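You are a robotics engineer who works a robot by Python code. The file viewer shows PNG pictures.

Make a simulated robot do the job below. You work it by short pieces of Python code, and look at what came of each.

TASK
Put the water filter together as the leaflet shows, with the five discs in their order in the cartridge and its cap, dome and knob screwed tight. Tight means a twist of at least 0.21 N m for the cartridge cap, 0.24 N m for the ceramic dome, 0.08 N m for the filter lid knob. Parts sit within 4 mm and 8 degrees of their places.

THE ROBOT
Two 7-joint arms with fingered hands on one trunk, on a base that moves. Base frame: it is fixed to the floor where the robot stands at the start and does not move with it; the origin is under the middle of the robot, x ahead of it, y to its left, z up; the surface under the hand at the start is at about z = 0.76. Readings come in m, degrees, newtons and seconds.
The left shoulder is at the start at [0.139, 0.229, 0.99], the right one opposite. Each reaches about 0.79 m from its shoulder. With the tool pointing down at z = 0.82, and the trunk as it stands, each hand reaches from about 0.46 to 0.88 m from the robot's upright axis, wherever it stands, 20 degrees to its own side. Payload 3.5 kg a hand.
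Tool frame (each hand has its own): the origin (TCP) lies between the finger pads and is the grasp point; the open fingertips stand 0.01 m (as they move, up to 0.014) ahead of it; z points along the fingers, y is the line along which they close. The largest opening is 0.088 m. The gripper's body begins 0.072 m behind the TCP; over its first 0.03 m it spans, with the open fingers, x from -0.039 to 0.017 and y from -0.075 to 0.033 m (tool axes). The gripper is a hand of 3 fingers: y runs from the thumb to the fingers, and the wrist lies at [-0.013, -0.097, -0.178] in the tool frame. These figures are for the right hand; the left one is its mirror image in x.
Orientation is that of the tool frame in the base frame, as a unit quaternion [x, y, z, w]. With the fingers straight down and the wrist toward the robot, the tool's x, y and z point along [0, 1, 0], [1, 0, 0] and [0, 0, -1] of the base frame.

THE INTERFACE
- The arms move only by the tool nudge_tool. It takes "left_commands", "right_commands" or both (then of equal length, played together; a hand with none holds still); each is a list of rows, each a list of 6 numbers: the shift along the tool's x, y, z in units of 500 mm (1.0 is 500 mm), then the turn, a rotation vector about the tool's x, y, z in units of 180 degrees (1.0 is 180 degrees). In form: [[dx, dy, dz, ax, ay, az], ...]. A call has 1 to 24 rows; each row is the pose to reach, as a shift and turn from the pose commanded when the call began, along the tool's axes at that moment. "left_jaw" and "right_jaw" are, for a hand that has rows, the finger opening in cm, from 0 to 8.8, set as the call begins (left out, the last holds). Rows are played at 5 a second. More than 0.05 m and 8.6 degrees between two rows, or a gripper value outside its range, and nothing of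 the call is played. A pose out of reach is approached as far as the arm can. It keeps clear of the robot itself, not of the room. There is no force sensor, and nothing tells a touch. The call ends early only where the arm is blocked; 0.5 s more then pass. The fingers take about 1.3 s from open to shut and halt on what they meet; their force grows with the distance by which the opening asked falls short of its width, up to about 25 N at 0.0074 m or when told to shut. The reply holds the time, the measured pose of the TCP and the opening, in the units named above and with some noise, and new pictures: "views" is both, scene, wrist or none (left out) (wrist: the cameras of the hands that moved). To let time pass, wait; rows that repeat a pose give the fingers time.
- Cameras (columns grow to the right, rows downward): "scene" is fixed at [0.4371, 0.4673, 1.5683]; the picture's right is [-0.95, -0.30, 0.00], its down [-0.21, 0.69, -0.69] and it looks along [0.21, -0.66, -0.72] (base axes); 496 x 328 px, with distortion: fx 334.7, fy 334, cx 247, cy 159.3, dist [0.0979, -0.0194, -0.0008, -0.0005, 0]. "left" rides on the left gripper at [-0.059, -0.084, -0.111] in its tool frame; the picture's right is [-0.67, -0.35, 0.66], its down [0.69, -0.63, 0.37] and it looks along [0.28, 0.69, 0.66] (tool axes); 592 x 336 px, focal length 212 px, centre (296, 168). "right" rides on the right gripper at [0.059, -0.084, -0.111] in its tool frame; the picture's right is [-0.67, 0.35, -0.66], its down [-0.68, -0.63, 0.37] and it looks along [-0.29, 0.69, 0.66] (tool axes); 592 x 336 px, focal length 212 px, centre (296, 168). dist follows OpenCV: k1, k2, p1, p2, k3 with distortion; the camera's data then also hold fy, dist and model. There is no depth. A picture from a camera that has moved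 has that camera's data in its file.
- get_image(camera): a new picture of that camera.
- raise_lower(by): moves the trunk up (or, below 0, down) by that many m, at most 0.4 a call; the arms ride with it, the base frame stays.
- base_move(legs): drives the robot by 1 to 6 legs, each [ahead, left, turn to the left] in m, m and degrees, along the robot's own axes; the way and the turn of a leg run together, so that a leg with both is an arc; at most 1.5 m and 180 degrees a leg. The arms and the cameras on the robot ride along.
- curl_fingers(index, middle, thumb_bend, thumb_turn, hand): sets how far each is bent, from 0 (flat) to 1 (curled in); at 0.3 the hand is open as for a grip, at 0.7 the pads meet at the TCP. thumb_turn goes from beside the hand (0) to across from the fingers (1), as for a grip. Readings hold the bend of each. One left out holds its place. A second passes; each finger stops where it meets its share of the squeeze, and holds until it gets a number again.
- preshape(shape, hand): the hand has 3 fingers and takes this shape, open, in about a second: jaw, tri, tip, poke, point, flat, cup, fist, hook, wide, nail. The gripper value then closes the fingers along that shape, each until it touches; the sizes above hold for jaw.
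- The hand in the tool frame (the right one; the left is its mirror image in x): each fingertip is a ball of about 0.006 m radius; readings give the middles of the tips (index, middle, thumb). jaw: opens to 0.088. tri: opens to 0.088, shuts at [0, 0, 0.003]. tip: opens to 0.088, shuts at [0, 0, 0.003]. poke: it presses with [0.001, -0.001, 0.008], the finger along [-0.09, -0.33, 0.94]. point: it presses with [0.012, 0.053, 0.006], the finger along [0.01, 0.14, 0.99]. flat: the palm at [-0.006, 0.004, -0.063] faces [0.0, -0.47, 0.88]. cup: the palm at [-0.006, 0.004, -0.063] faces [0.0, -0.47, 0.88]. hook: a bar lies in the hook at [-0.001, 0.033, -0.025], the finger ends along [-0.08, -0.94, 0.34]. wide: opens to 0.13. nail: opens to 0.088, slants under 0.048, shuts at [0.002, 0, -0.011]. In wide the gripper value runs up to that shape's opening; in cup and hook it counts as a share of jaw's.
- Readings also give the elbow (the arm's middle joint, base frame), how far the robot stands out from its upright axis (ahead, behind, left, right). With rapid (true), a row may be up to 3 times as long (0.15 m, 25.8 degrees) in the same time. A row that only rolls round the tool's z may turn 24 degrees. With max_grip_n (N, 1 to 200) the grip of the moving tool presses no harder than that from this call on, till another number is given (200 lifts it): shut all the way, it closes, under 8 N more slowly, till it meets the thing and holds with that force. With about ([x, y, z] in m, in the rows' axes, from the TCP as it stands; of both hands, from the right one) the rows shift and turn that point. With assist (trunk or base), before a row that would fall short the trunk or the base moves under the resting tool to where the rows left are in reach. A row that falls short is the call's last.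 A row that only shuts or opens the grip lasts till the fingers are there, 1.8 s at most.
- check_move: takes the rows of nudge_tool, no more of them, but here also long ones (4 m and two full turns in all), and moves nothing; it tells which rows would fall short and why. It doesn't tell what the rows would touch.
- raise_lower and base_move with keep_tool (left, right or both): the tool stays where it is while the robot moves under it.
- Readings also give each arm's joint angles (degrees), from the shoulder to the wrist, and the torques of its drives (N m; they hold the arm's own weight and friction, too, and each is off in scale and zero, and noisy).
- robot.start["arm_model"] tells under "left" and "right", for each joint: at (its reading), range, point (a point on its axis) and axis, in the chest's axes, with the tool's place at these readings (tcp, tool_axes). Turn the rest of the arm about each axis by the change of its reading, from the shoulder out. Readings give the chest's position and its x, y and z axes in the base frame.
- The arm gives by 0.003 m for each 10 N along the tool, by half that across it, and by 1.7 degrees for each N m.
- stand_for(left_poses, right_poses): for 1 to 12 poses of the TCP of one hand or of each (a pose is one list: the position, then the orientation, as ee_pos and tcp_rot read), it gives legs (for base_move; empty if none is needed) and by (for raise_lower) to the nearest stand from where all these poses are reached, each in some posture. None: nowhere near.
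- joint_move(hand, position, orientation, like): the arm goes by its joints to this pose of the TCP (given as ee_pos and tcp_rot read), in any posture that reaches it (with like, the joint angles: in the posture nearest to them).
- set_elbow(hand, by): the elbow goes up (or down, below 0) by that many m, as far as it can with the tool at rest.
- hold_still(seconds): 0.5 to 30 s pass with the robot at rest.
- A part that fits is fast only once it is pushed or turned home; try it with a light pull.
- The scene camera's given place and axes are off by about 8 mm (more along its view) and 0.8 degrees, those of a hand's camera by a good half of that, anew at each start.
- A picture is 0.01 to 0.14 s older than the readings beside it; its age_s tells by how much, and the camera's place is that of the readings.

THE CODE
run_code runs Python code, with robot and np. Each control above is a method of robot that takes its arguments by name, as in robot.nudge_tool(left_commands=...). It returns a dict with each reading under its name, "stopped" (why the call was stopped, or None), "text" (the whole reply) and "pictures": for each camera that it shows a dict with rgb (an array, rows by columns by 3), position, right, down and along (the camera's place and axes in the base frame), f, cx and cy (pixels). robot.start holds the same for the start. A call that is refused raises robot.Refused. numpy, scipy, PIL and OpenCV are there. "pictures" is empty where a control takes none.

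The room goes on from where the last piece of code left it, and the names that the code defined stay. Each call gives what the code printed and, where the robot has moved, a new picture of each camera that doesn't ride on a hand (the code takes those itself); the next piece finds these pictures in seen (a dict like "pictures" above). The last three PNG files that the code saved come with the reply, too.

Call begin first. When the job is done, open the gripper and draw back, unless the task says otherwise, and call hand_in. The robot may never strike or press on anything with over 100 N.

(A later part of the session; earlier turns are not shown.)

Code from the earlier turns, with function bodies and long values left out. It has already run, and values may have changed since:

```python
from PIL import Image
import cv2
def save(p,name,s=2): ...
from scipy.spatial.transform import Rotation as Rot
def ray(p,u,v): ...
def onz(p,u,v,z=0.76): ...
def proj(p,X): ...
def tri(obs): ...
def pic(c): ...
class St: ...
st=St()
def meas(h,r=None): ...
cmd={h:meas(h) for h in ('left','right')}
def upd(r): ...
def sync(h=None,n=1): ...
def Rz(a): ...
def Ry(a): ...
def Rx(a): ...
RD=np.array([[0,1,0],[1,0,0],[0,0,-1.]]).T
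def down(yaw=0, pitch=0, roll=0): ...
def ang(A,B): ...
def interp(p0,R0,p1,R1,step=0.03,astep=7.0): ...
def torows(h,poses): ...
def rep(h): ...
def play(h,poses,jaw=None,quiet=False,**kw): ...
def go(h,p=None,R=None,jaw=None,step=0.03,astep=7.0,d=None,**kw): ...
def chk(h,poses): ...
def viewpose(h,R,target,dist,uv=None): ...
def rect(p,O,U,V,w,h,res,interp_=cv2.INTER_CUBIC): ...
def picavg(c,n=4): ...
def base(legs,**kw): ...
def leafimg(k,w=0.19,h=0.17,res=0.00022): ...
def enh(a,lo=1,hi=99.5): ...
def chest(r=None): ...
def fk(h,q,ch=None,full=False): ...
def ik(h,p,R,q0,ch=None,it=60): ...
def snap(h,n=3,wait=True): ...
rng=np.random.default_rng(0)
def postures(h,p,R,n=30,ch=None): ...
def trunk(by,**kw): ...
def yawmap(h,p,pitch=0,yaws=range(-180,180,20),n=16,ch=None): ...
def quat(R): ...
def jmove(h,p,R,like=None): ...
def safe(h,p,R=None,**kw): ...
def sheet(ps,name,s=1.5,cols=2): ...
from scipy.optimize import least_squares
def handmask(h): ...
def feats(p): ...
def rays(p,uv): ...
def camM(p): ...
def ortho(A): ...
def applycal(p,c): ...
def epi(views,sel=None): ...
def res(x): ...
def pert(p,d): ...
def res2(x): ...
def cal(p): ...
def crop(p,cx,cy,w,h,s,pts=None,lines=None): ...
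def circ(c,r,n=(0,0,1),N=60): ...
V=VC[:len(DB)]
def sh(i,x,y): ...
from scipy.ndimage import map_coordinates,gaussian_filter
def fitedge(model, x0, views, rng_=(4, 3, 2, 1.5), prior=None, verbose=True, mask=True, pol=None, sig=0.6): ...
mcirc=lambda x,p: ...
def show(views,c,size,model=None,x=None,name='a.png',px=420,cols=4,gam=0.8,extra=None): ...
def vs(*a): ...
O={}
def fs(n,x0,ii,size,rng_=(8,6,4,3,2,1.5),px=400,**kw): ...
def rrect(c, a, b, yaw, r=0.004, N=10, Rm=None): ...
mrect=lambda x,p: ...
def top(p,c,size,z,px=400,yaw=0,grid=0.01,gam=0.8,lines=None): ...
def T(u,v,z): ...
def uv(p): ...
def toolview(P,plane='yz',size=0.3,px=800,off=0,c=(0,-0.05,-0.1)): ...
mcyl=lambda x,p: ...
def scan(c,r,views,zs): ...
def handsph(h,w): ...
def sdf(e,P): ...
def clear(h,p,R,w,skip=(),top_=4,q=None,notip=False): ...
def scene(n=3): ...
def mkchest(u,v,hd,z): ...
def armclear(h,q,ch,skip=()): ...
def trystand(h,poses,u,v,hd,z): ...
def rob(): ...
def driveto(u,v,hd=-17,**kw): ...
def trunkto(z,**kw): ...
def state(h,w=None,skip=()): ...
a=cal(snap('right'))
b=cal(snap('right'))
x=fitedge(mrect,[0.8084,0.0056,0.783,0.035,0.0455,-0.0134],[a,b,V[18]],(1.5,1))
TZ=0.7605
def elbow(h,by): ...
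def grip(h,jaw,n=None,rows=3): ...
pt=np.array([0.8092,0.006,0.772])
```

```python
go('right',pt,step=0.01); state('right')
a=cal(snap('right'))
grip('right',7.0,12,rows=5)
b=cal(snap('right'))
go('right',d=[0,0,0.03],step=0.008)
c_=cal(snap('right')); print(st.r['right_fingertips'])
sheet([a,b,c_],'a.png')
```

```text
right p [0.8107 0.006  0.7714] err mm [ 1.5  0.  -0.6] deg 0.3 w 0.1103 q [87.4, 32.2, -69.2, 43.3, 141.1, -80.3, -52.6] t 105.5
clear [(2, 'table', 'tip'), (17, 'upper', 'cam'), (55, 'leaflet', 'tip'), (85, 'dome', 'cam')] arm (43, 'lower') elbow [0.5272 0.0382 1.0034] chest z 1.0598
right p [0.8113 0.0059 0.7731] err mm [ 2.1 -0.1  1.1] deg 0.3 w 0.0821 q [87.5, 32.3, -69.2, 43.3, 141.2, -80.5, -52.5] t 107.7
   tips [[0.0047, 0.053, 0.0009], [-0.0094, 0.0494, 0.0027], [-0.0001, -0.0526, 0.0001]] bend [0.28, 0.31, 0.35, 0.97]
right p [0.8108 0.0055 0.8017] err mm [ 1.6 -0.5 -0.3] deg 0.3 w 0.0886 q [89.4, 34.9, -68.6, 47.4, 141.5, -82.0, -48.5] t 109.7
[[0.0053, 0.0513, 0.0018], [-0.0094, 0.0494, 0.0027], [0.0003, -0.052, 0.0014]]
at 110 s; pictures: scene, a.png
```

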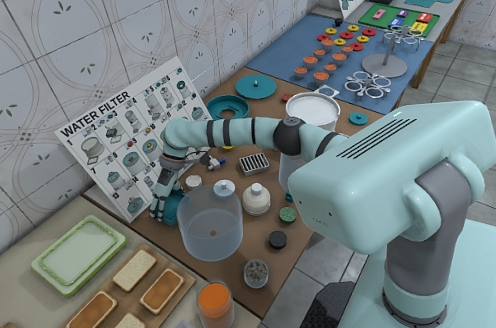

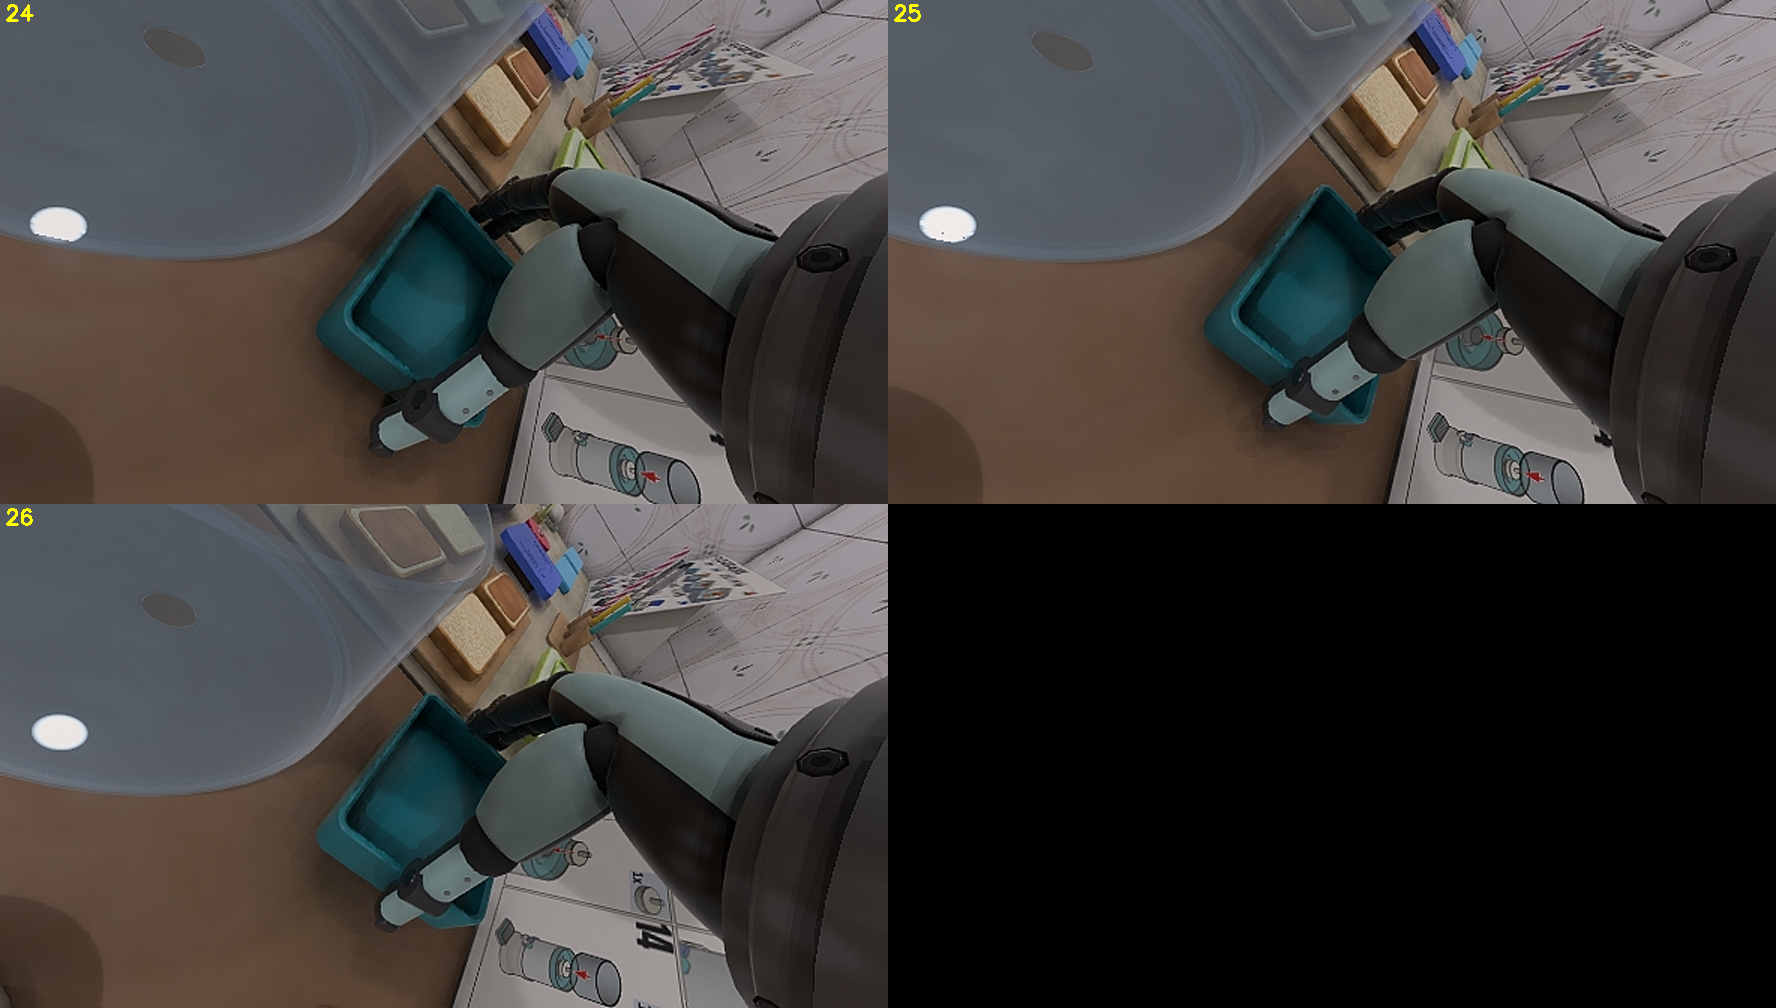

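```python
safe('right',pt+[0,0,0.2],step=0.02)
safe('right',T(0.66,0.2,1.0),down(72.6),step=0.02)
trunkto(1.19)
driveto(0.06,-0.10)
pp=np.array([0.3766,-0.3963,0.776])
safe('right',[pp[0]-0.02,pp[1]+0.005,1.05],down(72.6),step=0.02); state('right')
print(chk('right',[(pp,down(72.6))]))
```

```text
right p [0.8104 0.0056 0.9722] err mm [ 1.2 -0.4  0.2] deg 0.3 w 0.0876 q [101.6, 38.1, -57.0, 47.3, 146.1, -103.6, -28.6] t 112.3
right p [ 0.6901 -0.0038  0.9998] err mm [ 0.5 -2.1 -0.2] deg 0.3 w 0.0876 q [93.3, 63.1, -52.9, 92.6, 144.9, -92.1, -10.3] t 114.3
None [0.2191, 0.2728, 1.1956] [[0.9508, -0.2955, -0.0926], [0.2967, 0.955, -0.0007], [0.0887, -0.0268, 0.9957]] [-0.274, 0.181]
left p [0.6879 0.4443 1.2291] err mm [-0.3  0.1  0.2] deg 0.1 w 0.0001 q [57.5, 100.2, -16.7, 116.2, 138.6, -91.2, 37.0] t 117.5
right p [ 0.6921 -0.0019  1.1298] err mm [0.  0.  0.1] deg 0.0 w 0.0876 q [82.5, 50.3, -47.5, 77.1, 141.8, -101.2, -13.1] t 117.5
None [0.0281, -0.1128, -16.9] [0.599, 0.262, 0.592, 0.456]
robot [  0.06  -0.1  -16.9 ]
right p [ 0.3564 -0.3908  1.0517] err mm [-0.2  0.5  1.7] deg 0.4 w 0.082 q [57.3, 71.1, -39.5, 118.0, 133.5, -83.2, -10.8] t 124.0
clear [(157, 'lower', 'tip'), (179, 'stand', 'tip'), (242, 'cart', 'tip'), (282, 'table', 'tip')] arm (329, 'stand') elbow [ 0.2841 -0.5882  1.1707] chest z 1.1967
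every row is in reach
right fingertips at the last pose, as now bent (base frame): [[0.387, -0.345, 0.774], [0.4, -0.351, 0.773], [0.361, -0.444, 0.775]]
at 124 s; pictures: scene
```

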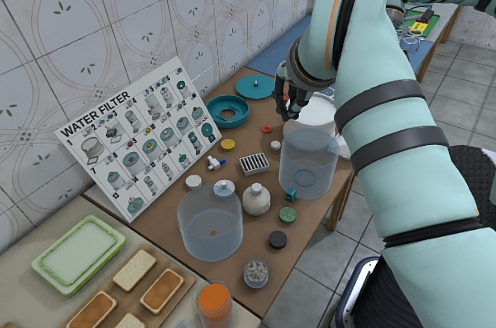

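```python
def snapT(h,other=None):
    p=cal(snap(h)); p['T']={k:meas(k) for k in ('left','right')}; p['tips']={k:np.array(st.r[k+'_fingertips']) for k in ('left','right')}
    p['mask']=livemask(p); return p
def livemask(p):
    m=np.full(p['rgb'].shape[:2],255,np.uint8)
    for h in ('left','right'):
        t,R=p['T'][h]; tp=p['tips'][h]; sx=1 if h=='right' else -1
        w=(tp[0,1]-tp[2,1])/2-0.006
        ch=[[(tp[0],.006),((0.008*sx,min(w*.55+.028,w+.03),-0.03),.008),((0.008*sx,0.028,-0.062),.009),((0,-0.05,-0.1),.02)],
            [(tp[1],.006),((-0.013*sx,min(w*.55+.028,w+.03),-0.03),.008),((-0.013*sx,0.028,-0.062),.009),((-0.015*sx,-0.05,-0.1),.02)],
            [(tp[2],.0065),((0.002*sx,-(w*.8+.016),-0.016),.008),((0.002*sx,-(w*.45+.023),-0.042),.010),((0.003*sx,-0.022,-0.062),.016)]]
        if h!=p['h']: ch.append([((-0.01*sx,-0.055,-0.12),.035),((-0.013*sx,-0.097,-0.178),.042)]); ch.append([((0.066*sx,-0.092,-0.118),.02),((0.02*sx,-0.07,-0.118),.01)])
        for c_ in ch:
            for (a,ra),(b,rb) in zip(c_[:-1],c_[1:]):
                for s_ in np.linspace(0,1,8):
                    X=t+R@(np.array(a)*(1-s_)+np.array(b)*s_); r=ra*(1-s_)+rb*s_; dv=X-p['position']
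                    if dv@p['along']<r+0.005: continue
                    u=proj(p,circ(X,r*1.05,dv,16))
                    if np.abs(u).max()<3000: cv2.fillPoly(m,[u.round().astype(np.int32)],0)
    return cv2.erode(m,np.ones((3,3),np.uint8))
def held(h,curves):
    # x: position in the tool frame and a turn (rotvec/10) from the nominal R0 (object axes in the tool frame)
    def model(x,p):
        t,R=p['T'][h]; A=Rot.from_rotvec(x[3:6]*10).as_matrix()@model.R0
        return [t+(x[:3]+L@A.T)@R.T for L in (curves(x,(A.T@(R.T@(p['position']-t)-x[:3]))) if callable(curves) else curves)]
    model.R0=RD.T.copy()
    return model
def objpose(model,x): return x[:3].copy(),Rot.from_rotvec(x[3:6]*10).as_matrix()@model.R0
def toolfor(model,x,pw,Rw):
    o,A=objpose(model,x); R=Rw@A.T; return np.array(pw)-R@o,R
go('right',pp+T(-0.01,0,0.045),step=0.02); state('right')
R=down(-80,15); p=viewpose('left',R,pp+[0,0,0.01],0.33,(440,168)); print(uv(p),clear('left',p,R,0))
safe('left',p+[0,0,0.12],R); safe('left',p,R); state('left')
a=snapT('right');b=snapT('left')
sheet([a,b,dict(rgb=a['rgb']//2+(a['mask'][...,None]//2)),dict(rgb=b['rgb']//2+(b['mask'][...,None]//2))],'a.png')
```

```text
right p [ 0.3669 -0.3917  0.8222] err mm [-0.1  1.7  1.2] deg 0.3 w 0.082 q [35.9, 53.8, -47.1, 101.9, 106.5, -69.4, -33.4] t 126.7
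clear [(28, 'stand', 'palm'), (52, 'table', 'tip'), (59, 'lower', 'finger'), (128, 'cart', 'flange')] arm (137, 'stand') elbow [ 0.2606 -0.5527  1.0447] chest z 1.1967
[ 0.5302 -0.1421  0.9612] [(50, 'lower', 'tip'), (95, 'stand', 'tip'), (191, 'table', 'tip'), (217, 'dome', 'thumb')]
left p [ 0.461  -0.2934  1.0852] err mm [-4.5 -2.5  4. ] deg 0.2 w 0.0001 q [68.6, 35.8, -43.1, 109.2, 86.7, -76.2, 36.2] t 130.3
left p [ 0.4637 -0.2929  0.964 ] err mm [-1.8 -2.   2.8] deg 0.3 w 0.0001 q [53.5, 31.5, -47.2, 106.1, 72.0, -65.7, 24.7] t 131.6
clear [(52, 'lower', 'tip'), (97, 'stand', 'tip'), (194, 'table', 'tip'), (221, 'dome', 'thumb')] arm (160, 'lower') elbow [0.3504 0.2383 1.038 ] chest z 1.196
at 133 s; pictures: scene, a.png
```

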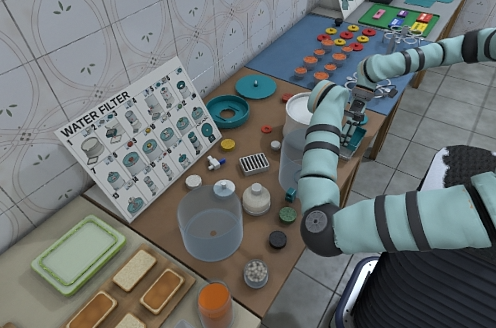

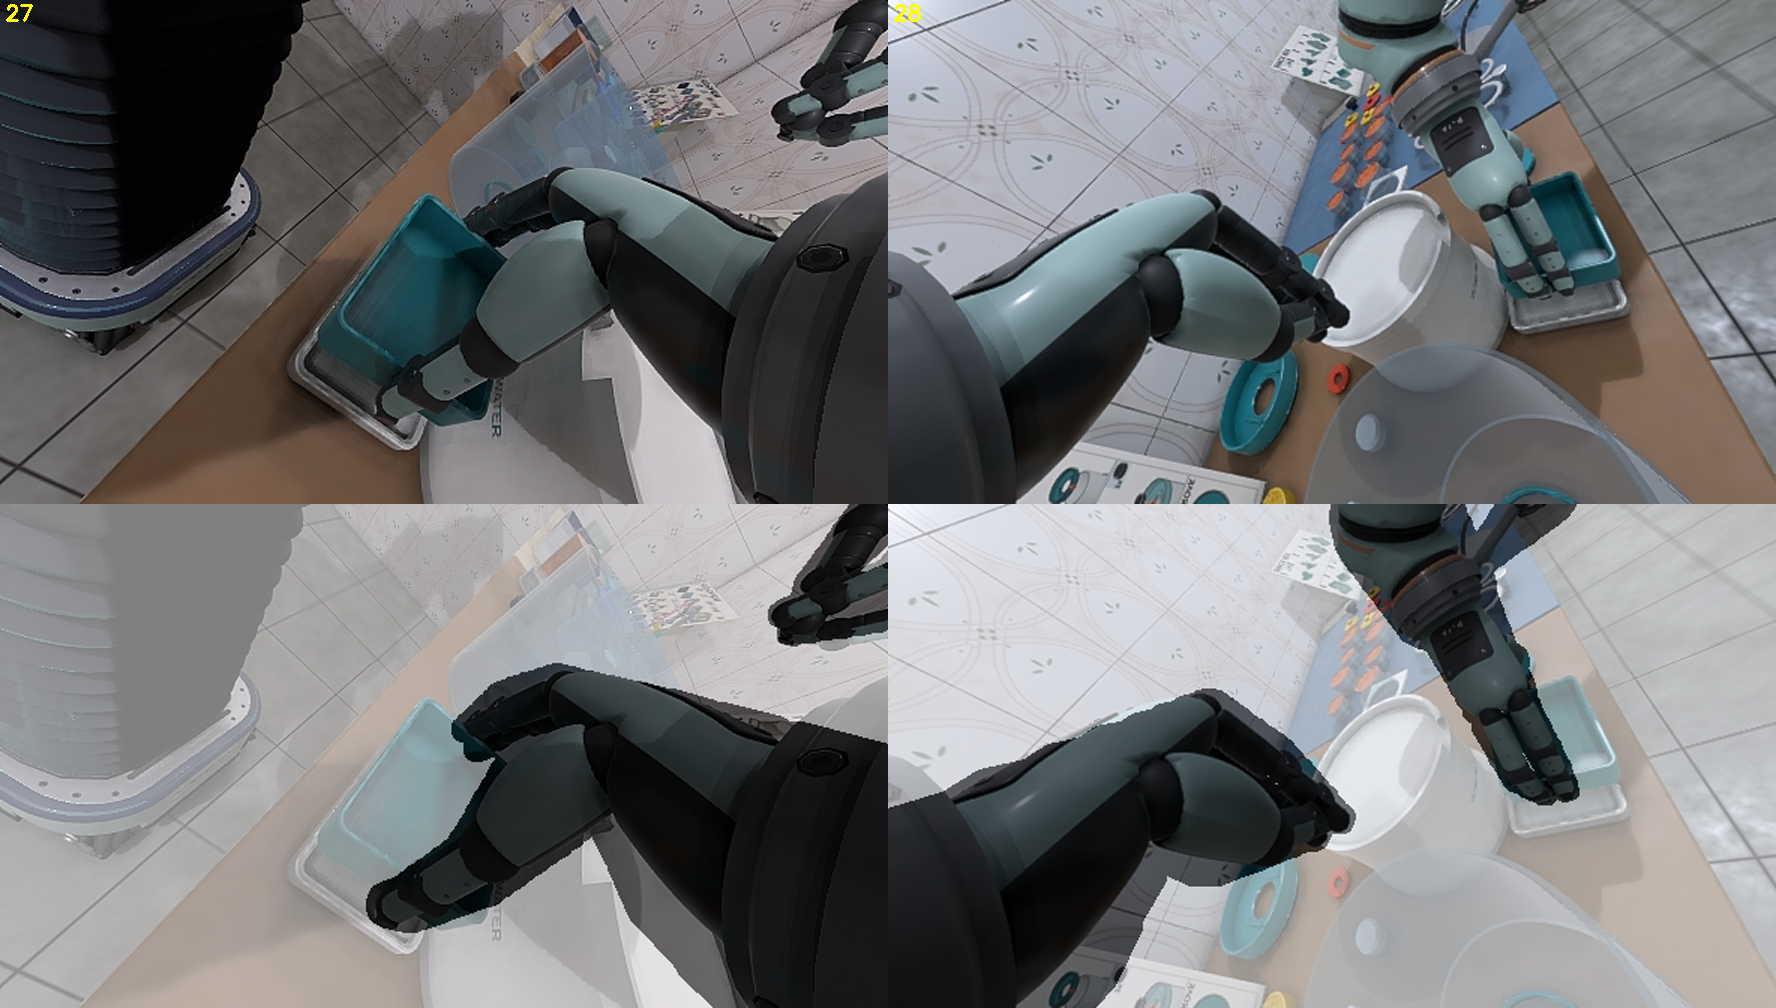

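```python
RO=np.diag([-1.,1,-1])
def boxcurves(a,b,hgt,r=0.004):
    def f(x,cam):
        Ls=[rrect([0,0,hgt],a,b,0,r)]
        t=np.linspace(-1,1,12)
        sx=np.sign(cam[0]);sy=np.sign(cam[1])
        if abs(cam[0])>a+0.005: Ls.append(np.c_[sx*a+0*t,t*(b-r),0*t])
        if abs(cam[1])>b+0.005: Ls.append(np.c_[t*(a-r),sy*b+0*t,0*t])
        return Ls
    return f
mt=held('right',boxcurves(0.035,0.045,0.021)); mt.R0=RO
xt=fitedge(mt,[0.0015,0,0.012,0,0,0],[a,b],(3,2,1.5,1)); print(np.degrees(xt[3:]*10))
xp=fitedge(mrect,O['plate'],[a,b,V[1],V[14],V[19]],(1.5,1))
show([a,b],meas('right')[0],0.14,mt,xt,px=800,extra=mrect(xp,0))
```

```text
Traceback (most recent call last):
  File "code35", line 13, in <module>
    xt=fitedge(mt,[0.0015,0,0.012,0,0,0],[a,b],(3,2,1.5,1)); print(np.degrees(xt[3:]*10))
  File "code20", line 38, in fitedge
    so=least_squares(f,x,loss='cauchy',f_scale=0.4,x_scale=0.001,diff_step=None); x=so.x
  File "code20", line 36, in f
    e=[((proj(p,np.vstack(model(x,p)))-t)*n).sum(1)*w for p,(t,n,w) in zip(views,T)]
         ~~~~~~~~~~~~~~~~~~~~~~~~~~~~~^~
ValueError: operands could not be broadcast together with shapes (69,2) (81,2)
at 133 s; pictures: none, as the robot has not moved
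```

```python
_fit=fitedge
def fitedge(model,x0,views,rng_=(4,3,2,1.5),prior=None,verbose=True,mask=True,pol=None,sig=0.6):
    x0=np.array(x0,float);x=x0.copy(); G=[gaussian_filter(np.sqrt(p['rgb'].astype(float)/255),(sig,sig,0)) for p in views]
    for r_ in rng_:
        T_=[]; model.xref=x.copy()
        for p,g in zip(views,G):
            Ls=model(x,p); U=[proj(p,L) for L in Ls]
            tn=np.vstack([np.gradient(u,axis=0) for u in U]); u=np.vstack(U); n=np.c_[-tn[:,1],tn[:,0]]; n/=np.linalg.norm(n,axis=1)[:,None]+1e-12
            ss=np.arange(-r_-0.5,r_+0.51,0.125); S=u[:,None,:]+ss[None,:,None]*n[:,None,:]
            pr=np.stack([map_coordinates(g[...,c_],[S[...,1],S[...,0]],order=1,mode='nearest') for c_ in range(3)],-1)
            gr=pr[:,8:]-pr[:,:-8]; sm=ss[4:-4]
            gm=np.linalg.norm(gr,axis=2) if pol is None else np.abs(gr@np.array(pol,float))
            k=np.argmax(gm*np.exp(-0.5*(sm/(r_*1.2))**2),1); w=gm[np.arange(len(k)),k]
            H,W=p['rgb'].shape[:2]
            ok=(u[:,0]>3)&(u[:,0]<W-4)&(u[:,1]>3)&(u[:,1]<H-4)&(k>0)&(k<len(sm)-1)&(w>0.012)&((np.vstack(Ls)-p['position'])@p['along']>0.02)
            if mask and (p['h']!='scene' or 'mask' in p):
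                m=p.get('mask',None); m=handmask(p['h']) if m is None else m
                ok&=m[np.clip(u[:,1].astype(int),0,H-1),np.clip(u[:,0].astype(int),0,W-1)]>0
            T_.append((u+sm[k][:,None]*n,n,ok*np.minimum(1,w/0.05)))
        def f(x):
            e=[((proj(p,np.vstack(model(x,p)))-t)*n).sum(1)*w for p,(t,n,w) in zip(views,T_)]
            return np.r_[np.concatenate(e),np.zeros(1)]
        pw=0.3/(np.array(prior,float) if prior is not None else 0.05)
        def g_(x):
            e=f(x)/0.4; return np.r_[0.4*np.sign(e)*np.sqrt(np.log1p(e*e)),(x-x0)*pw]
        so=least_squares(g_,x,x_scale=0.001,max_nfev=30); x=so.x
    if verbose:
        ee=[((proj(p,np.vstack(model(x,p)))-t)*n).sum(1)[w>0.3] for p,(t,n,w) in zip(views,T_)]
        print('fit',x,[(len(e),round(float(np.median(np.abs(e))),2)) if len(e) else 0 for e in ee])
    model.xref=None
    return x
def held(h,curves,R0=None):
    def model(x,p):
        t,R=p['T'][h] if h else (np.zeros(3),np.eye(3))
        A=Rot.from_rotvec(x[3:6]*10).as_matrix()@model.R0
        xr=x if getattr(model,'xref',None) is None else model.xref
        Ar=Rot.from_rotvec(xr[3:6]*10).as_matrix()@model.R0
        return [t+(x[:3]+L@A.T)@R.T for L in (curves(x,(Ar.T@(R.T@(p['position']-t)-xr[:3]))) if callable(curves) else curves)]
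    model.R0=(RO if h else np.eye(3)) if R0 is None else R0
    return model
mt=held('right',boxcurves(0.035,0.045,0.021))
xt=fitedge(mt,[0.0015,0,0.012,0,0,0],[a,b],(3,2,1.5,1)); print(np.degrees(xt[3:]*10))
xp=fitedge(mrect,O['plate'],[a,b,V[1],V[14],V[19]],(1.5,1))
show([a,b],meas('right')[0],0.14,mt,xt,px=800,extra=mrect(xp,0))
```

```text
fit [ 0.0005  0.0024  0.0147 -0.0007 -0.0019 -0.0024] [(33, 0.2), (34, 0.21)]
[-0.411  -1.0612 -1.3716]
fit [ 0.3765 -0.3964  0.7698  0.0397  0.0503 -0.0173] [(20, 0.27), (24, 0.35), (52, 0.2), (49, 0.22), (50, 0.25)]
at 133 s; pictures: a.png
```

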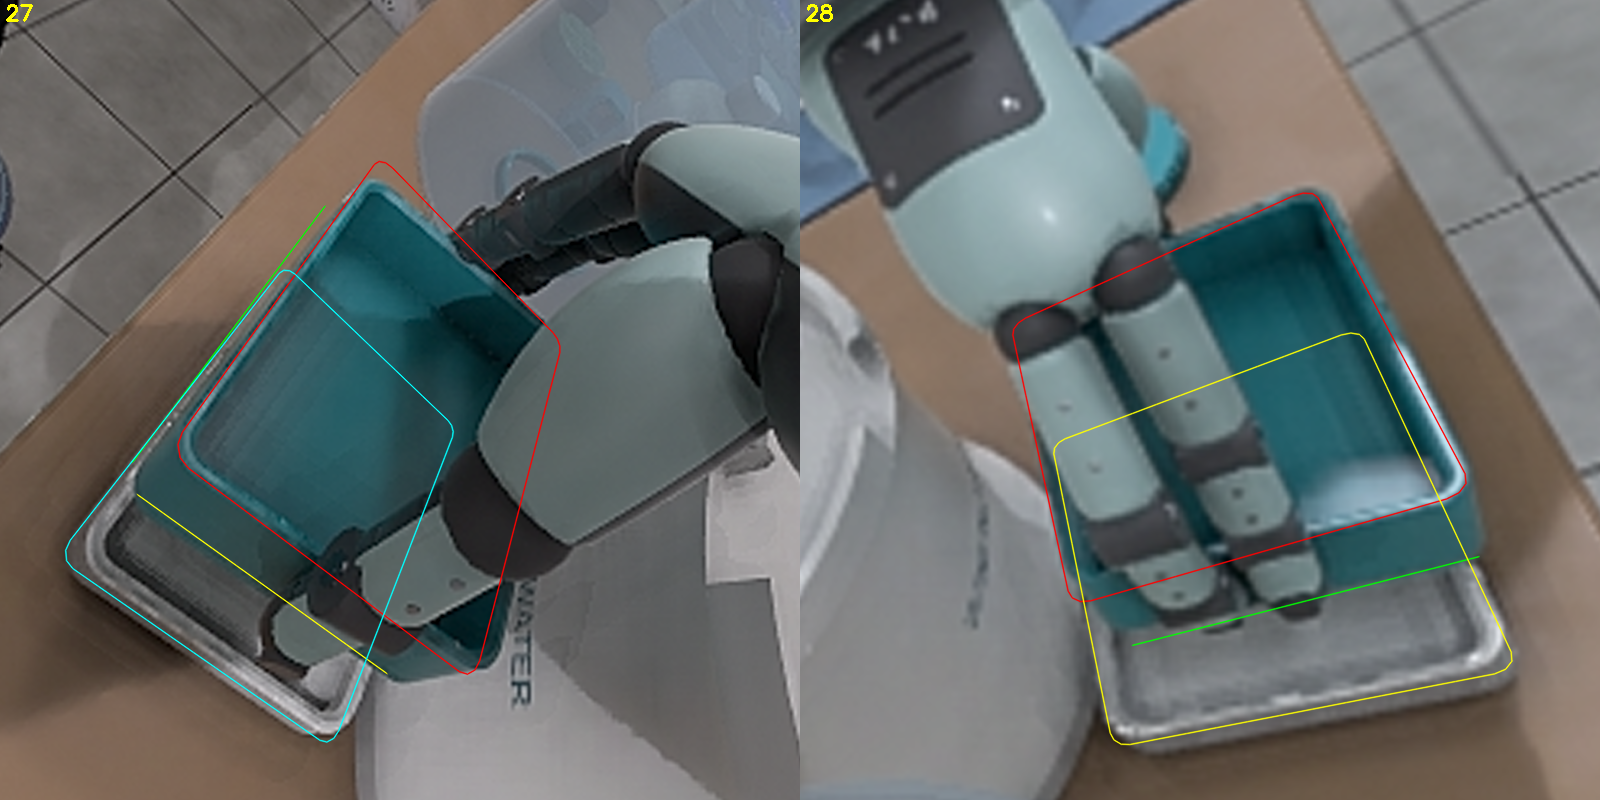

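```python
def score(model,x,views,sig=0.8):
    tot=0;cnt=0
    for p in views:
        if '_g' not in p:
            g=gaussian_filter(np.sqrt(p['rgb'].astype(float)/255),(sig,sig,0)); p['_g']=(np.gradient(g,axis=1),np.gradient(g,axis=0))
        U=[proj(p,L) for L in model(x,p)]; tn=np.vstack([np.gradient(u,axis=0) for u in U]); u=np.vstack(U); n=np.c_[-tn[:,1],tn[:,0]]; n/=np.linalg.norm(n,axis=1)[:,None]+1e-12
        H,W=p['rgb'].shape[:2]; ok=(u[:,0]>1)&(u[:,0]<W-2)&(u[:,1]>1)&(u[:,1]<H-2)
        if 'mask' in p: ok&=p['mask'][np.clip(u[:,1].astype(int),0,H-1),np.clip(u[:,0].astype(int),0,W-1)]>0
        gg=np.stack([map_coordinates(p['_g'][0][...,c_],u.T[::-1],order=1)*n[:,0]+map_coordinates(p['_g'][1][...,c_],u.T[::-1],order=1)*n[:,1] for c_ in range(3)],1)
        tot+=np.minimum(np.linalg.norm(gg,axis=1),0.04)[ok].sum();cnt+=ok.sum()
    return tot/max(cnt,1)
def multifit(model,x0,views,sd,n=20,rng_=(3,2,1.5,1),**kw):
    res=[]
    for i in range(n):
        x=fitedge(model,np.array(x0)+(i>0)*rng.normal(size=len(x0))*sd,views,rng_,verbose=False,**kw); res.append((score(model,x,views),x))
    res.sort(key=lambda r:-r[0])
    for s_,x in res[:4]: print(round(s_,4),x)
    return res[0][1]
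xt=multifit(mt,[0.0015,0,0.012,0,0,0],[a,b],np.array([.002,.002,.002,.003,.01,.003]),20); print(np.degrees(xt[3:]*10))
show([a,b],meas('right')[0],0.14,mt,xt,px=800)
```

```text
0.034 [-0.0025 -0.0001  0.0137  0.0041 -0.0079  0.0009]
0.0338 [-0.0002  0.0001  0.0152  0.0045  0.0002 -0.0006]
0.0312 [ 0.0005  0.0024  0.0147 -0.0007 -0.0019 -0.0024]
0.0311 [-0.0003  0.0036  0.0143 -0.0012  0.     -0.0014]
[ 2.3515 -4.5164  0.5111]
at 133 s; pictures: a.png
```

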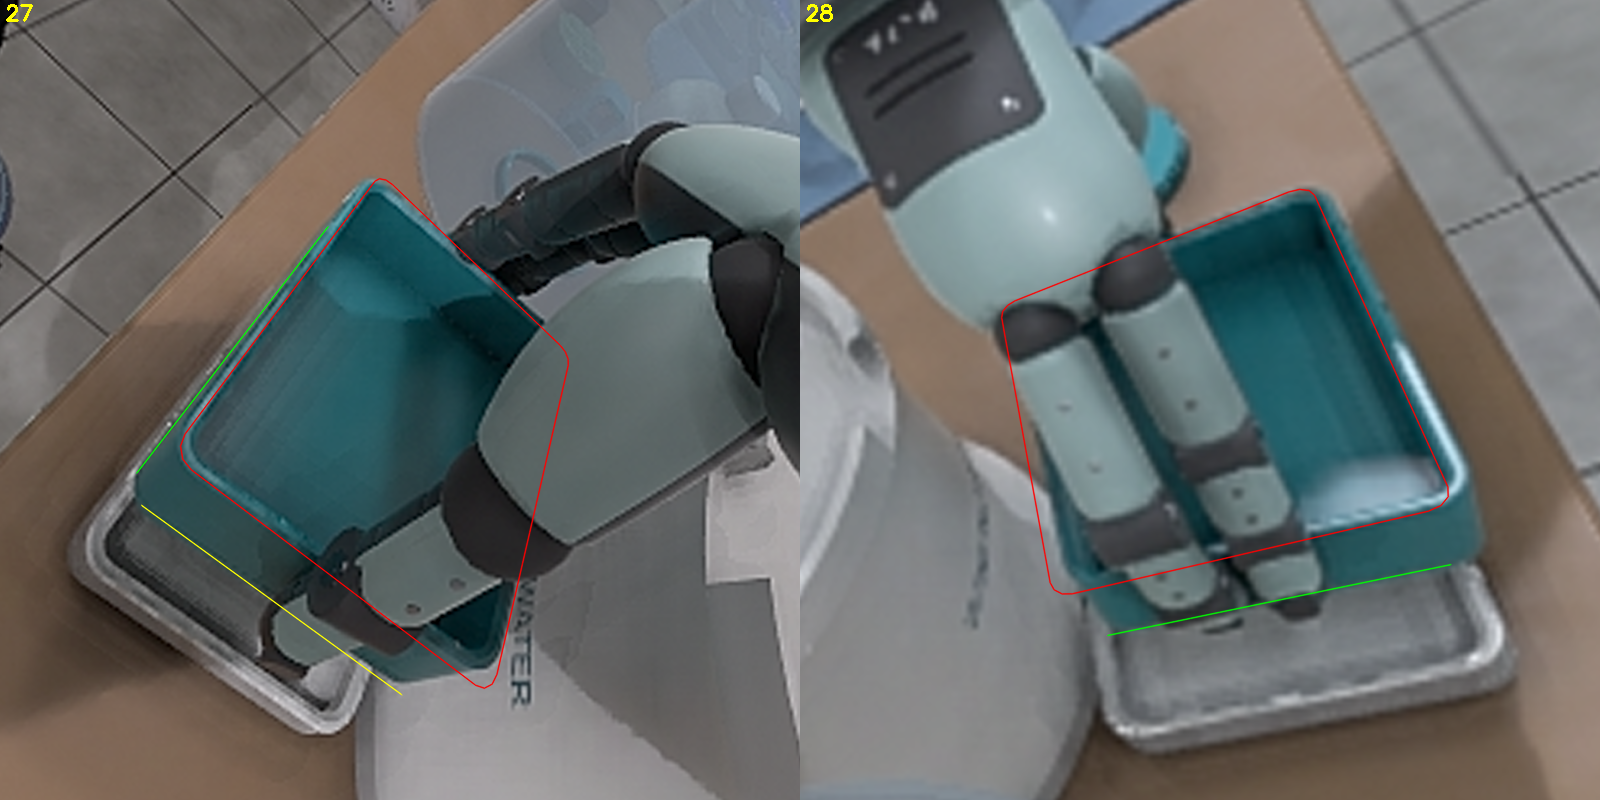

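```python
def traycurves(x,cam):
    Ls=boxcurves(0.035,0.045,x[6],0.006)(x,cam); return Ls+[rrect([0,0,x[6]],0.0325,0.0425,0,0.0035)]
mt=held('right',traycurves)
x0=[-0.0002,0.0001,0.0152,0.0045,0.0002,-0.0006,0.021]; pr=[.01]*6+[0.002]
xa=multifit(mt,x0,[a],np.array([.001,.001,.001,.002,.004,.002,0]),12,prior=pr); print(np.degrees(xa[3:6]*10))
xb=multifit(mt,x0,[b],np.array([.001,.001,.001,.002,.004,.002,0]),12,prior=pr); print(np.degrees(xb[3:6]*10))
Image.fromarray(np.hstack([show([a],meas('right')[0],0.12,mt,xa,None,px=900),show([b],meas('right')[0],0.12,mt,xb,None,px=900)])).save('a.png')
```

```text
0.0373 [-0.001   0.0002  0.0168  0.0055 -0.0091  0.0014  0.0221]
0.0368 [-0.0013  0.0014  0.0189  0.0041 -0.0087  0.0012  0.0229]
0.0353 [-0.0001 -0.0021  0.0114  0.0073 -0.008   0.0019  0.0191]
0.0317 [-0.0024 -0.0005  0.0148  0.0063 -0.0067  0.002   0.0207]
[ 3.1541 -5.1898  0.7982]
0.0395 [-0.0019 -0.0057  0.0222  0.0057 -0.0104  0.      0.0234]
0.0392 [-0.0014  0.0015  0.0115  0.0029 -0.0187 -0.004   0.0189]
0.0384 [-0.0005 -0.0014  0.0164  0.0054 -0.005   0.0007  0.0196]
0.0383 [-0.0001 -0.0001  0.0156  0.0035 -0.0032  0.0009  0.0191]
[ 3.2737 -5.948   0.0046]
at 133 s; pictures: a.png
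```

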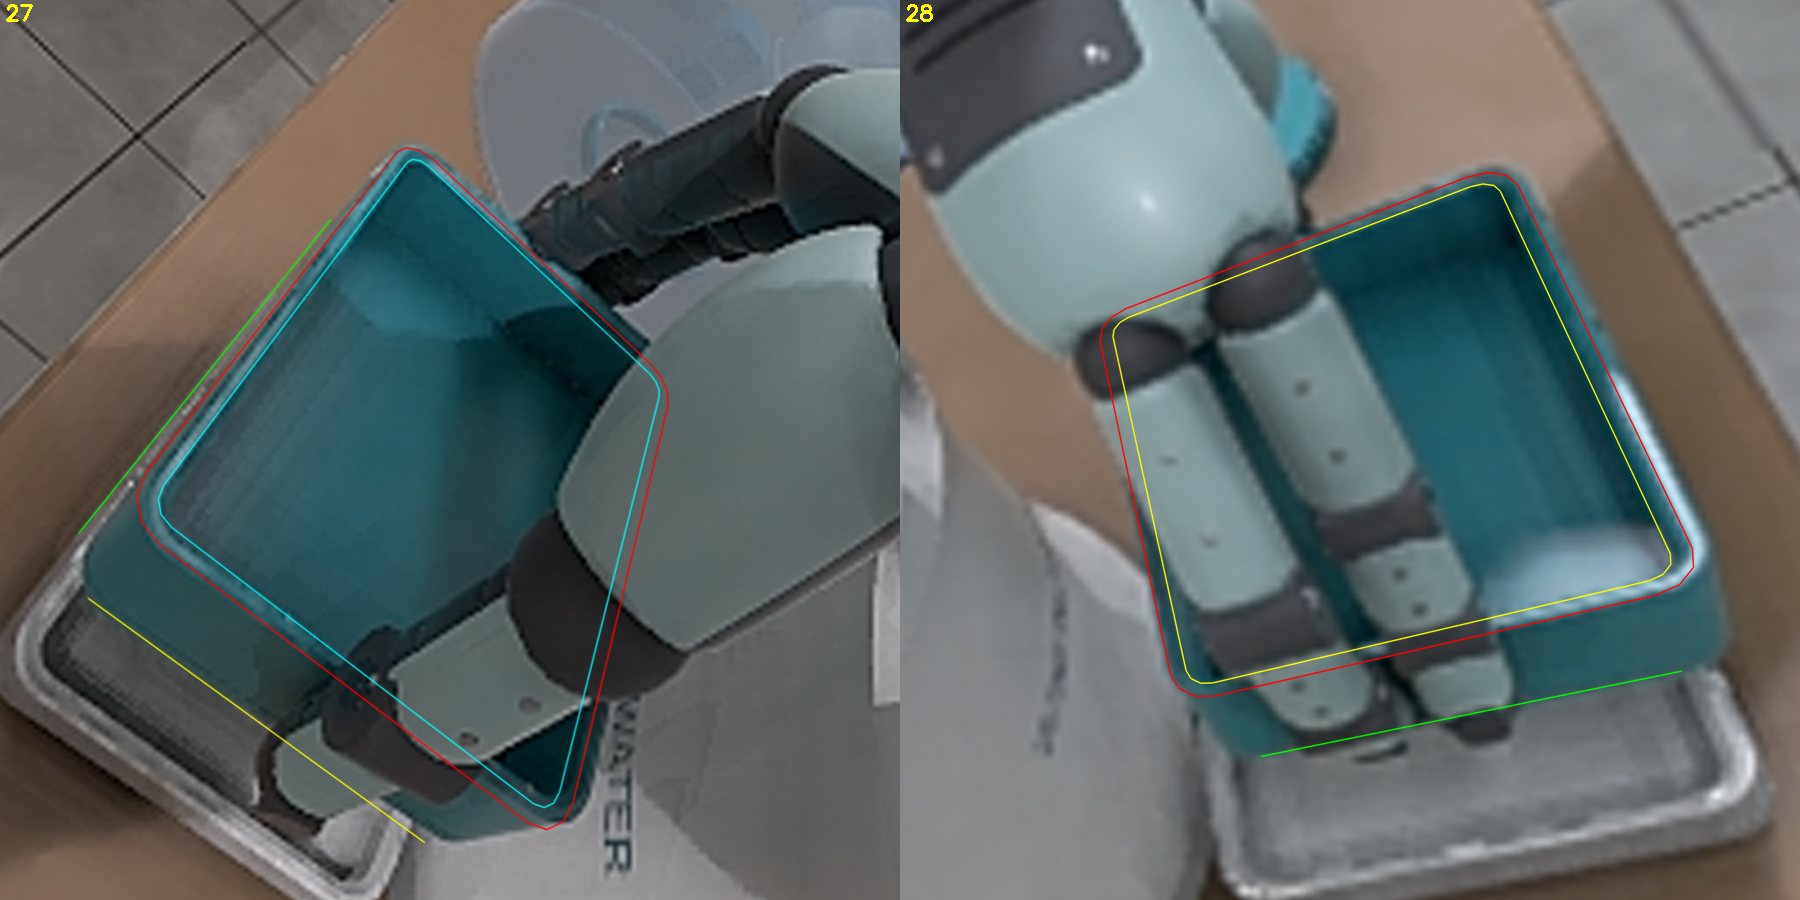

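```python
def cropT(p,c,size,px):
    u=proj(p,c)[0]; u2=proj(p,[np.array(c)+size/2*np.array(a) for a in np.r_[np.eye(3),-np.eye(3)]]); w=2*np.linalg.norm(u2-u,axis=1).max()
    return lambda x,y:(p,u[0]-w/2+(x%px)*w/px,u[1]-w/2+(y%px)*w/px)
t,R=a['T']['right']; fa=cropT(a,meas('right')[0],0.12,900); fb=cropT(b,meas('right')[0],0.12,900)
for n,o in dict(A=[fa(412,146),fb(1707,580)],B=[fa(148,503),fb(1514,174)]).items():
    X,e=tri(o); print(n,R.T@(X-t),e*1000)
for n,o in dict(plateFR=[fa(12,652),],plateFL=[fb(1752,790)],plateBL=[fb(1240,880)]).items():
    print(n,[uv(onz(*o[0],z)) for z in (0.769,0.772,0.775)])
print(uv(O['plate']))
print(a['T']['right'][0],b['T']['right'][0])
# check of the left camera against the right hand's fingertips, and the reverse
im=[]
for p,h in ((b,'right'),(a,'left')):
    t,R=p['T'][h]; tp=p['tips'][h]@R.T+t
    im.append(show([p],tp[:2].mean(0),0.06,name=None,px=800,gam=0.6,extra=[circ(x,0.006,x-p['position']) for x in tp]))
Image.fromarray(np.hstack(im)).save('a.png')
```

```text
A [ 0.0346  0.0439 -0.0009] [0.8375 0.8375]
B [ 0.0351 -0.0403 -0.0052] [0.8314 0.8314]
plateFR [array([ 0.4391, -0.3143,  0.769 ]), array([ 0.4385, -0.3152,  0.772 ]), array([ 0.438, -0.316,  0.775])]
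plateFL [array([ 0.4382, -0.2229,  0.769 ]), array([ 0.4381, -0.2213,  0.772 ]), array([ 0.4379, -0.2197,  0.775 ])]
plateBL [array([ 0.5138, -0.226 ,  0.769 ]), array([ 0.5128, -0.2244,  0.772 ]), array([ 0.5118, -0.2228,  0.775 ])]
[ 0.476  -0.2689  0.7694]
[ 0.3655 -0.3942  0.822 ] [ 0.3655 -0.3942  0.822 ]
at 133 s; pictures: a.png
```

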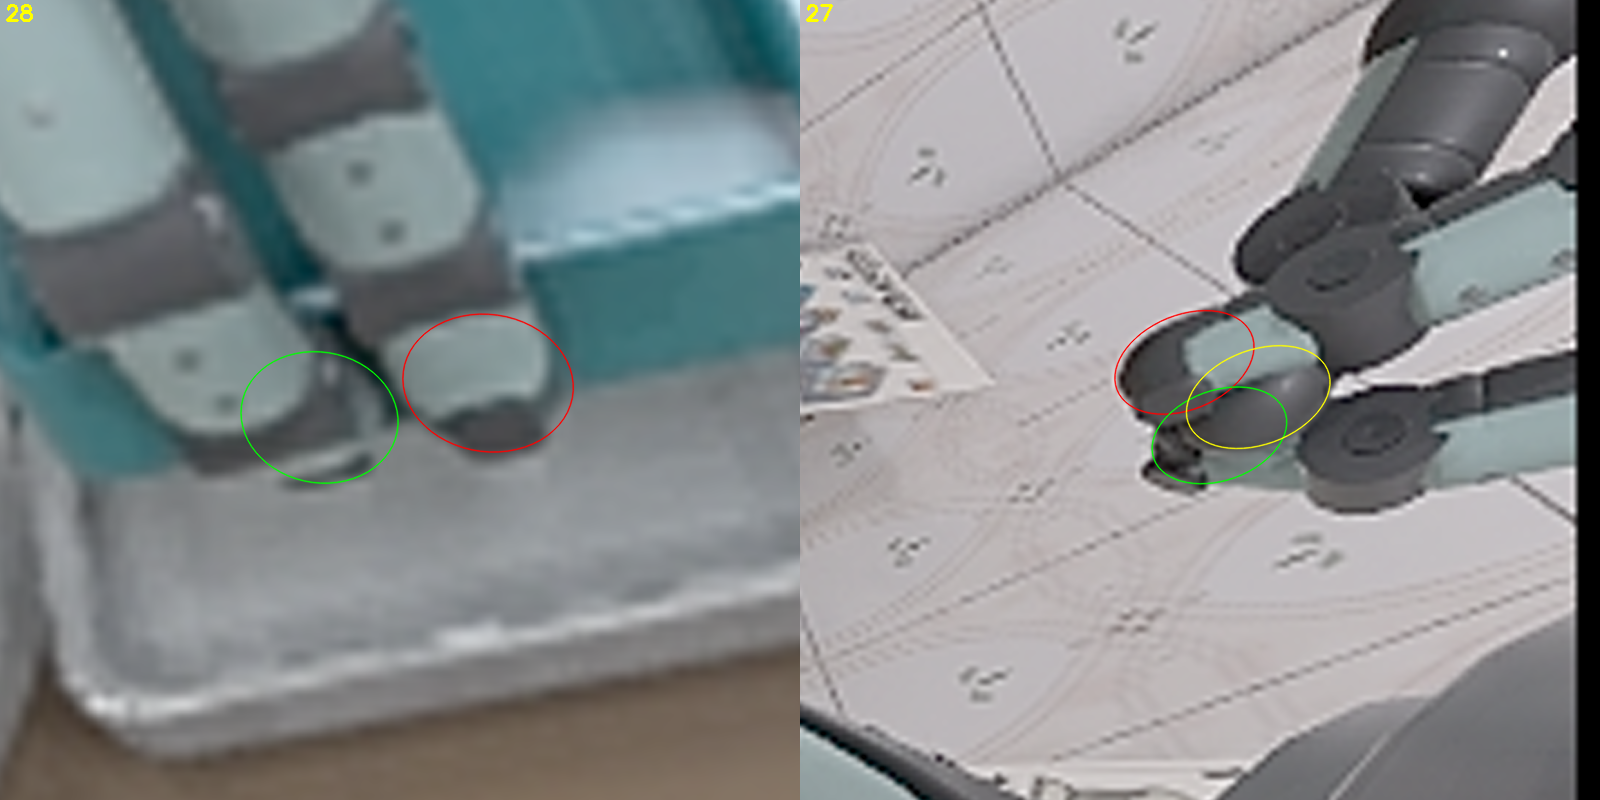

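```python
def settle(h,tol=0.0005,n=3):
    # correct the leftover position error in free air
    tgt=cmd[h]
    for i in range(n):
        upd(robot.hold_still(seconds=0.5)); e=tgt[0]-meas(h)[0]
        if np.linalg.norm(e)<tol: break
        play(h,[(cmd[h][0]+e*0.8,tgt[1])],quiet=True)
    upd(robot.hold_still(seconds=0.5)); print('settled',np.round((meas(h)[0]-tgt[0])*1000,1))
def goto(h,p,R=None,**kw):
    ok=go(h,p,R,**kw); 
    if ok: settle(h)
    return ok
Rt=down(72.7)@Rot.from_rotvec(np.radians([-3,2,-0.5])).as_matrix(); ob=np.array([-0.0005,0.0005,0.016])
PL=np.array([0.3765,-0.3964,0.7635])
p=PL-Rt@ob; print(p,clear('right',p,Rt,0.09))
goto('right',p+[0,0,0.013],Rt,step=0.008)
a=snapT('right');b=snapT('left')
show([a,b],PL+[0,0,0.01],0.13,px=900,extra=[rrect(PL+[0,0,0.008],0.04,0.05,-17.3,0.007)])
```

```text
[ 0.3762 -0.3977  0.7795] [(8, 'table', 'tip'), (9, 'stand', 'palm'), (58, 'lower', 'finger'), (87, 'cart', 'wrist')]
right p [ 0.3764 -0.3984  0.7926] err mm [ 0.2 -0.7  0.1] deg 0.2 w 0.082 q [35.1, 49.6, -46.5, 92.5, 111.7, -70.2, -42.9] t 134.5
settled [ 0.5 -0.4 -0.2]
at 139 s; pictures: scene, a.png
```

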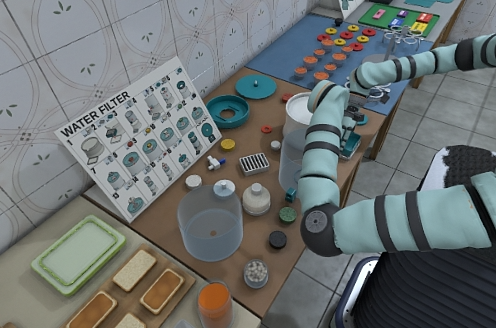

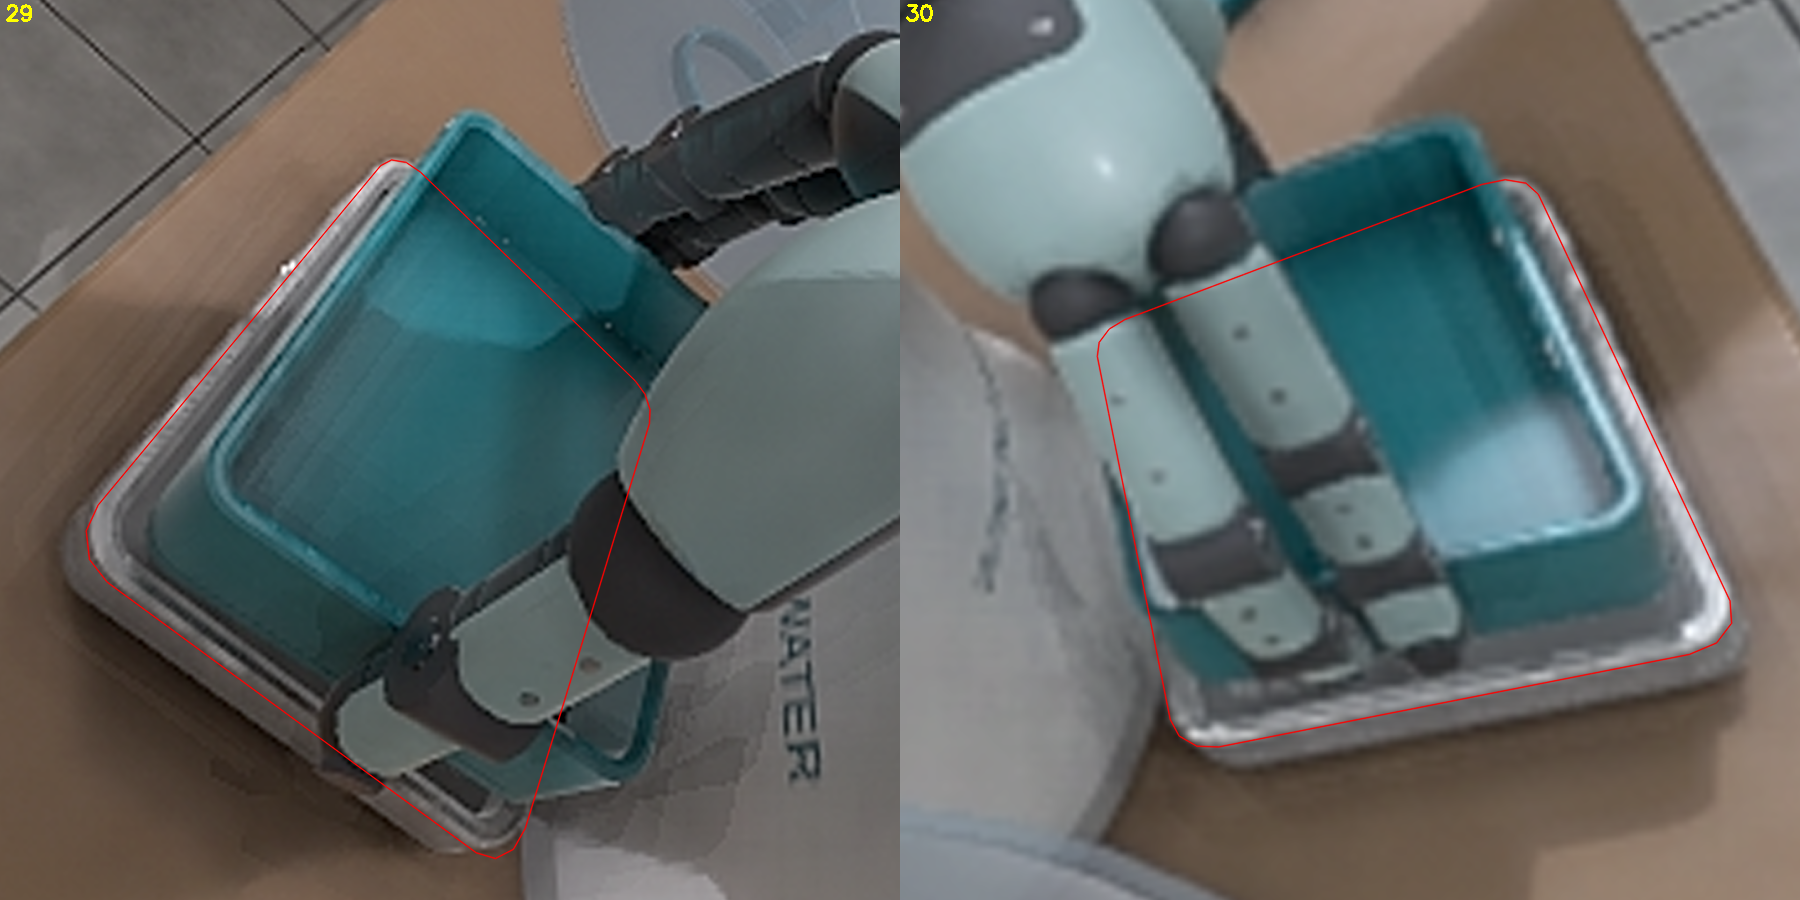

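```python
go('right',d=T(-0.0008,0,-0.006),step=0.003)
go('right',d=[0,0,-0.0065],step=0.002)
a=snapT('right');b=snapT('left')
grip('right',10.8,rows=4)
go('right',d=T(-0.004,0,0.03),step=0.01)
go('right',d=T(-0.02,0,0.07),R=down(72.7))
a2=snapT('right');b2=snapT('left')
show([a,b,a2,b2],PL+[0,0,0.01],0.13,px=700,cols=2)
```

```text
right p [ 0.3758 -0.3962  0.7879] err mm [0.8 1.7 2.3] deg 0.1 w 0.0821 q [34.7, 49.0, -46.6, 91.8, 111.3, -69.7, -43.6] t 139.5
right p [ 0.3755 -0.3959  0.7832] err mm [0.5 2.  4.1] deg 0.3 w 0.0881 q [34.5, 48.5, -46.5, 90.8, 111.3, -69.6, -44.5] t 140.7
right p [ 0.3745 -0.3975  0.7794] err mm [-0.5  0.4  0.3] deg 0.3 w 0.1088 q [34.3, 48.4, -46.7, 90.7, 111.0, -69.5, -44.8] t 143.4
   tips [[0.0052, 0.0596, -0.0043], [-0.0095, 0.06, -0.0024], [0.0004, -0.0603, -0.0048]] bend [0.24, 0.23, 0.0, 1.0]
right p [ 0.3705 -0.3962  0.81  ] err mm [-0.7  0.6  0.9] deg 0.3 w 0.1089 q [35.3, 51.9, -46.2, 96.4, 112.0, -70.4, -40.0] t 144.6
right p [ 0.3518 -0.3916  0.88  ] err mm [-0.2 -0.7  0.9] deg 0.3 w 0.1089 q [38.4, 60.9, -45.2, 112.0, 110.5, -71.0, -26.0] t 145.6
at 147 s; pictures: scene, a.png
```

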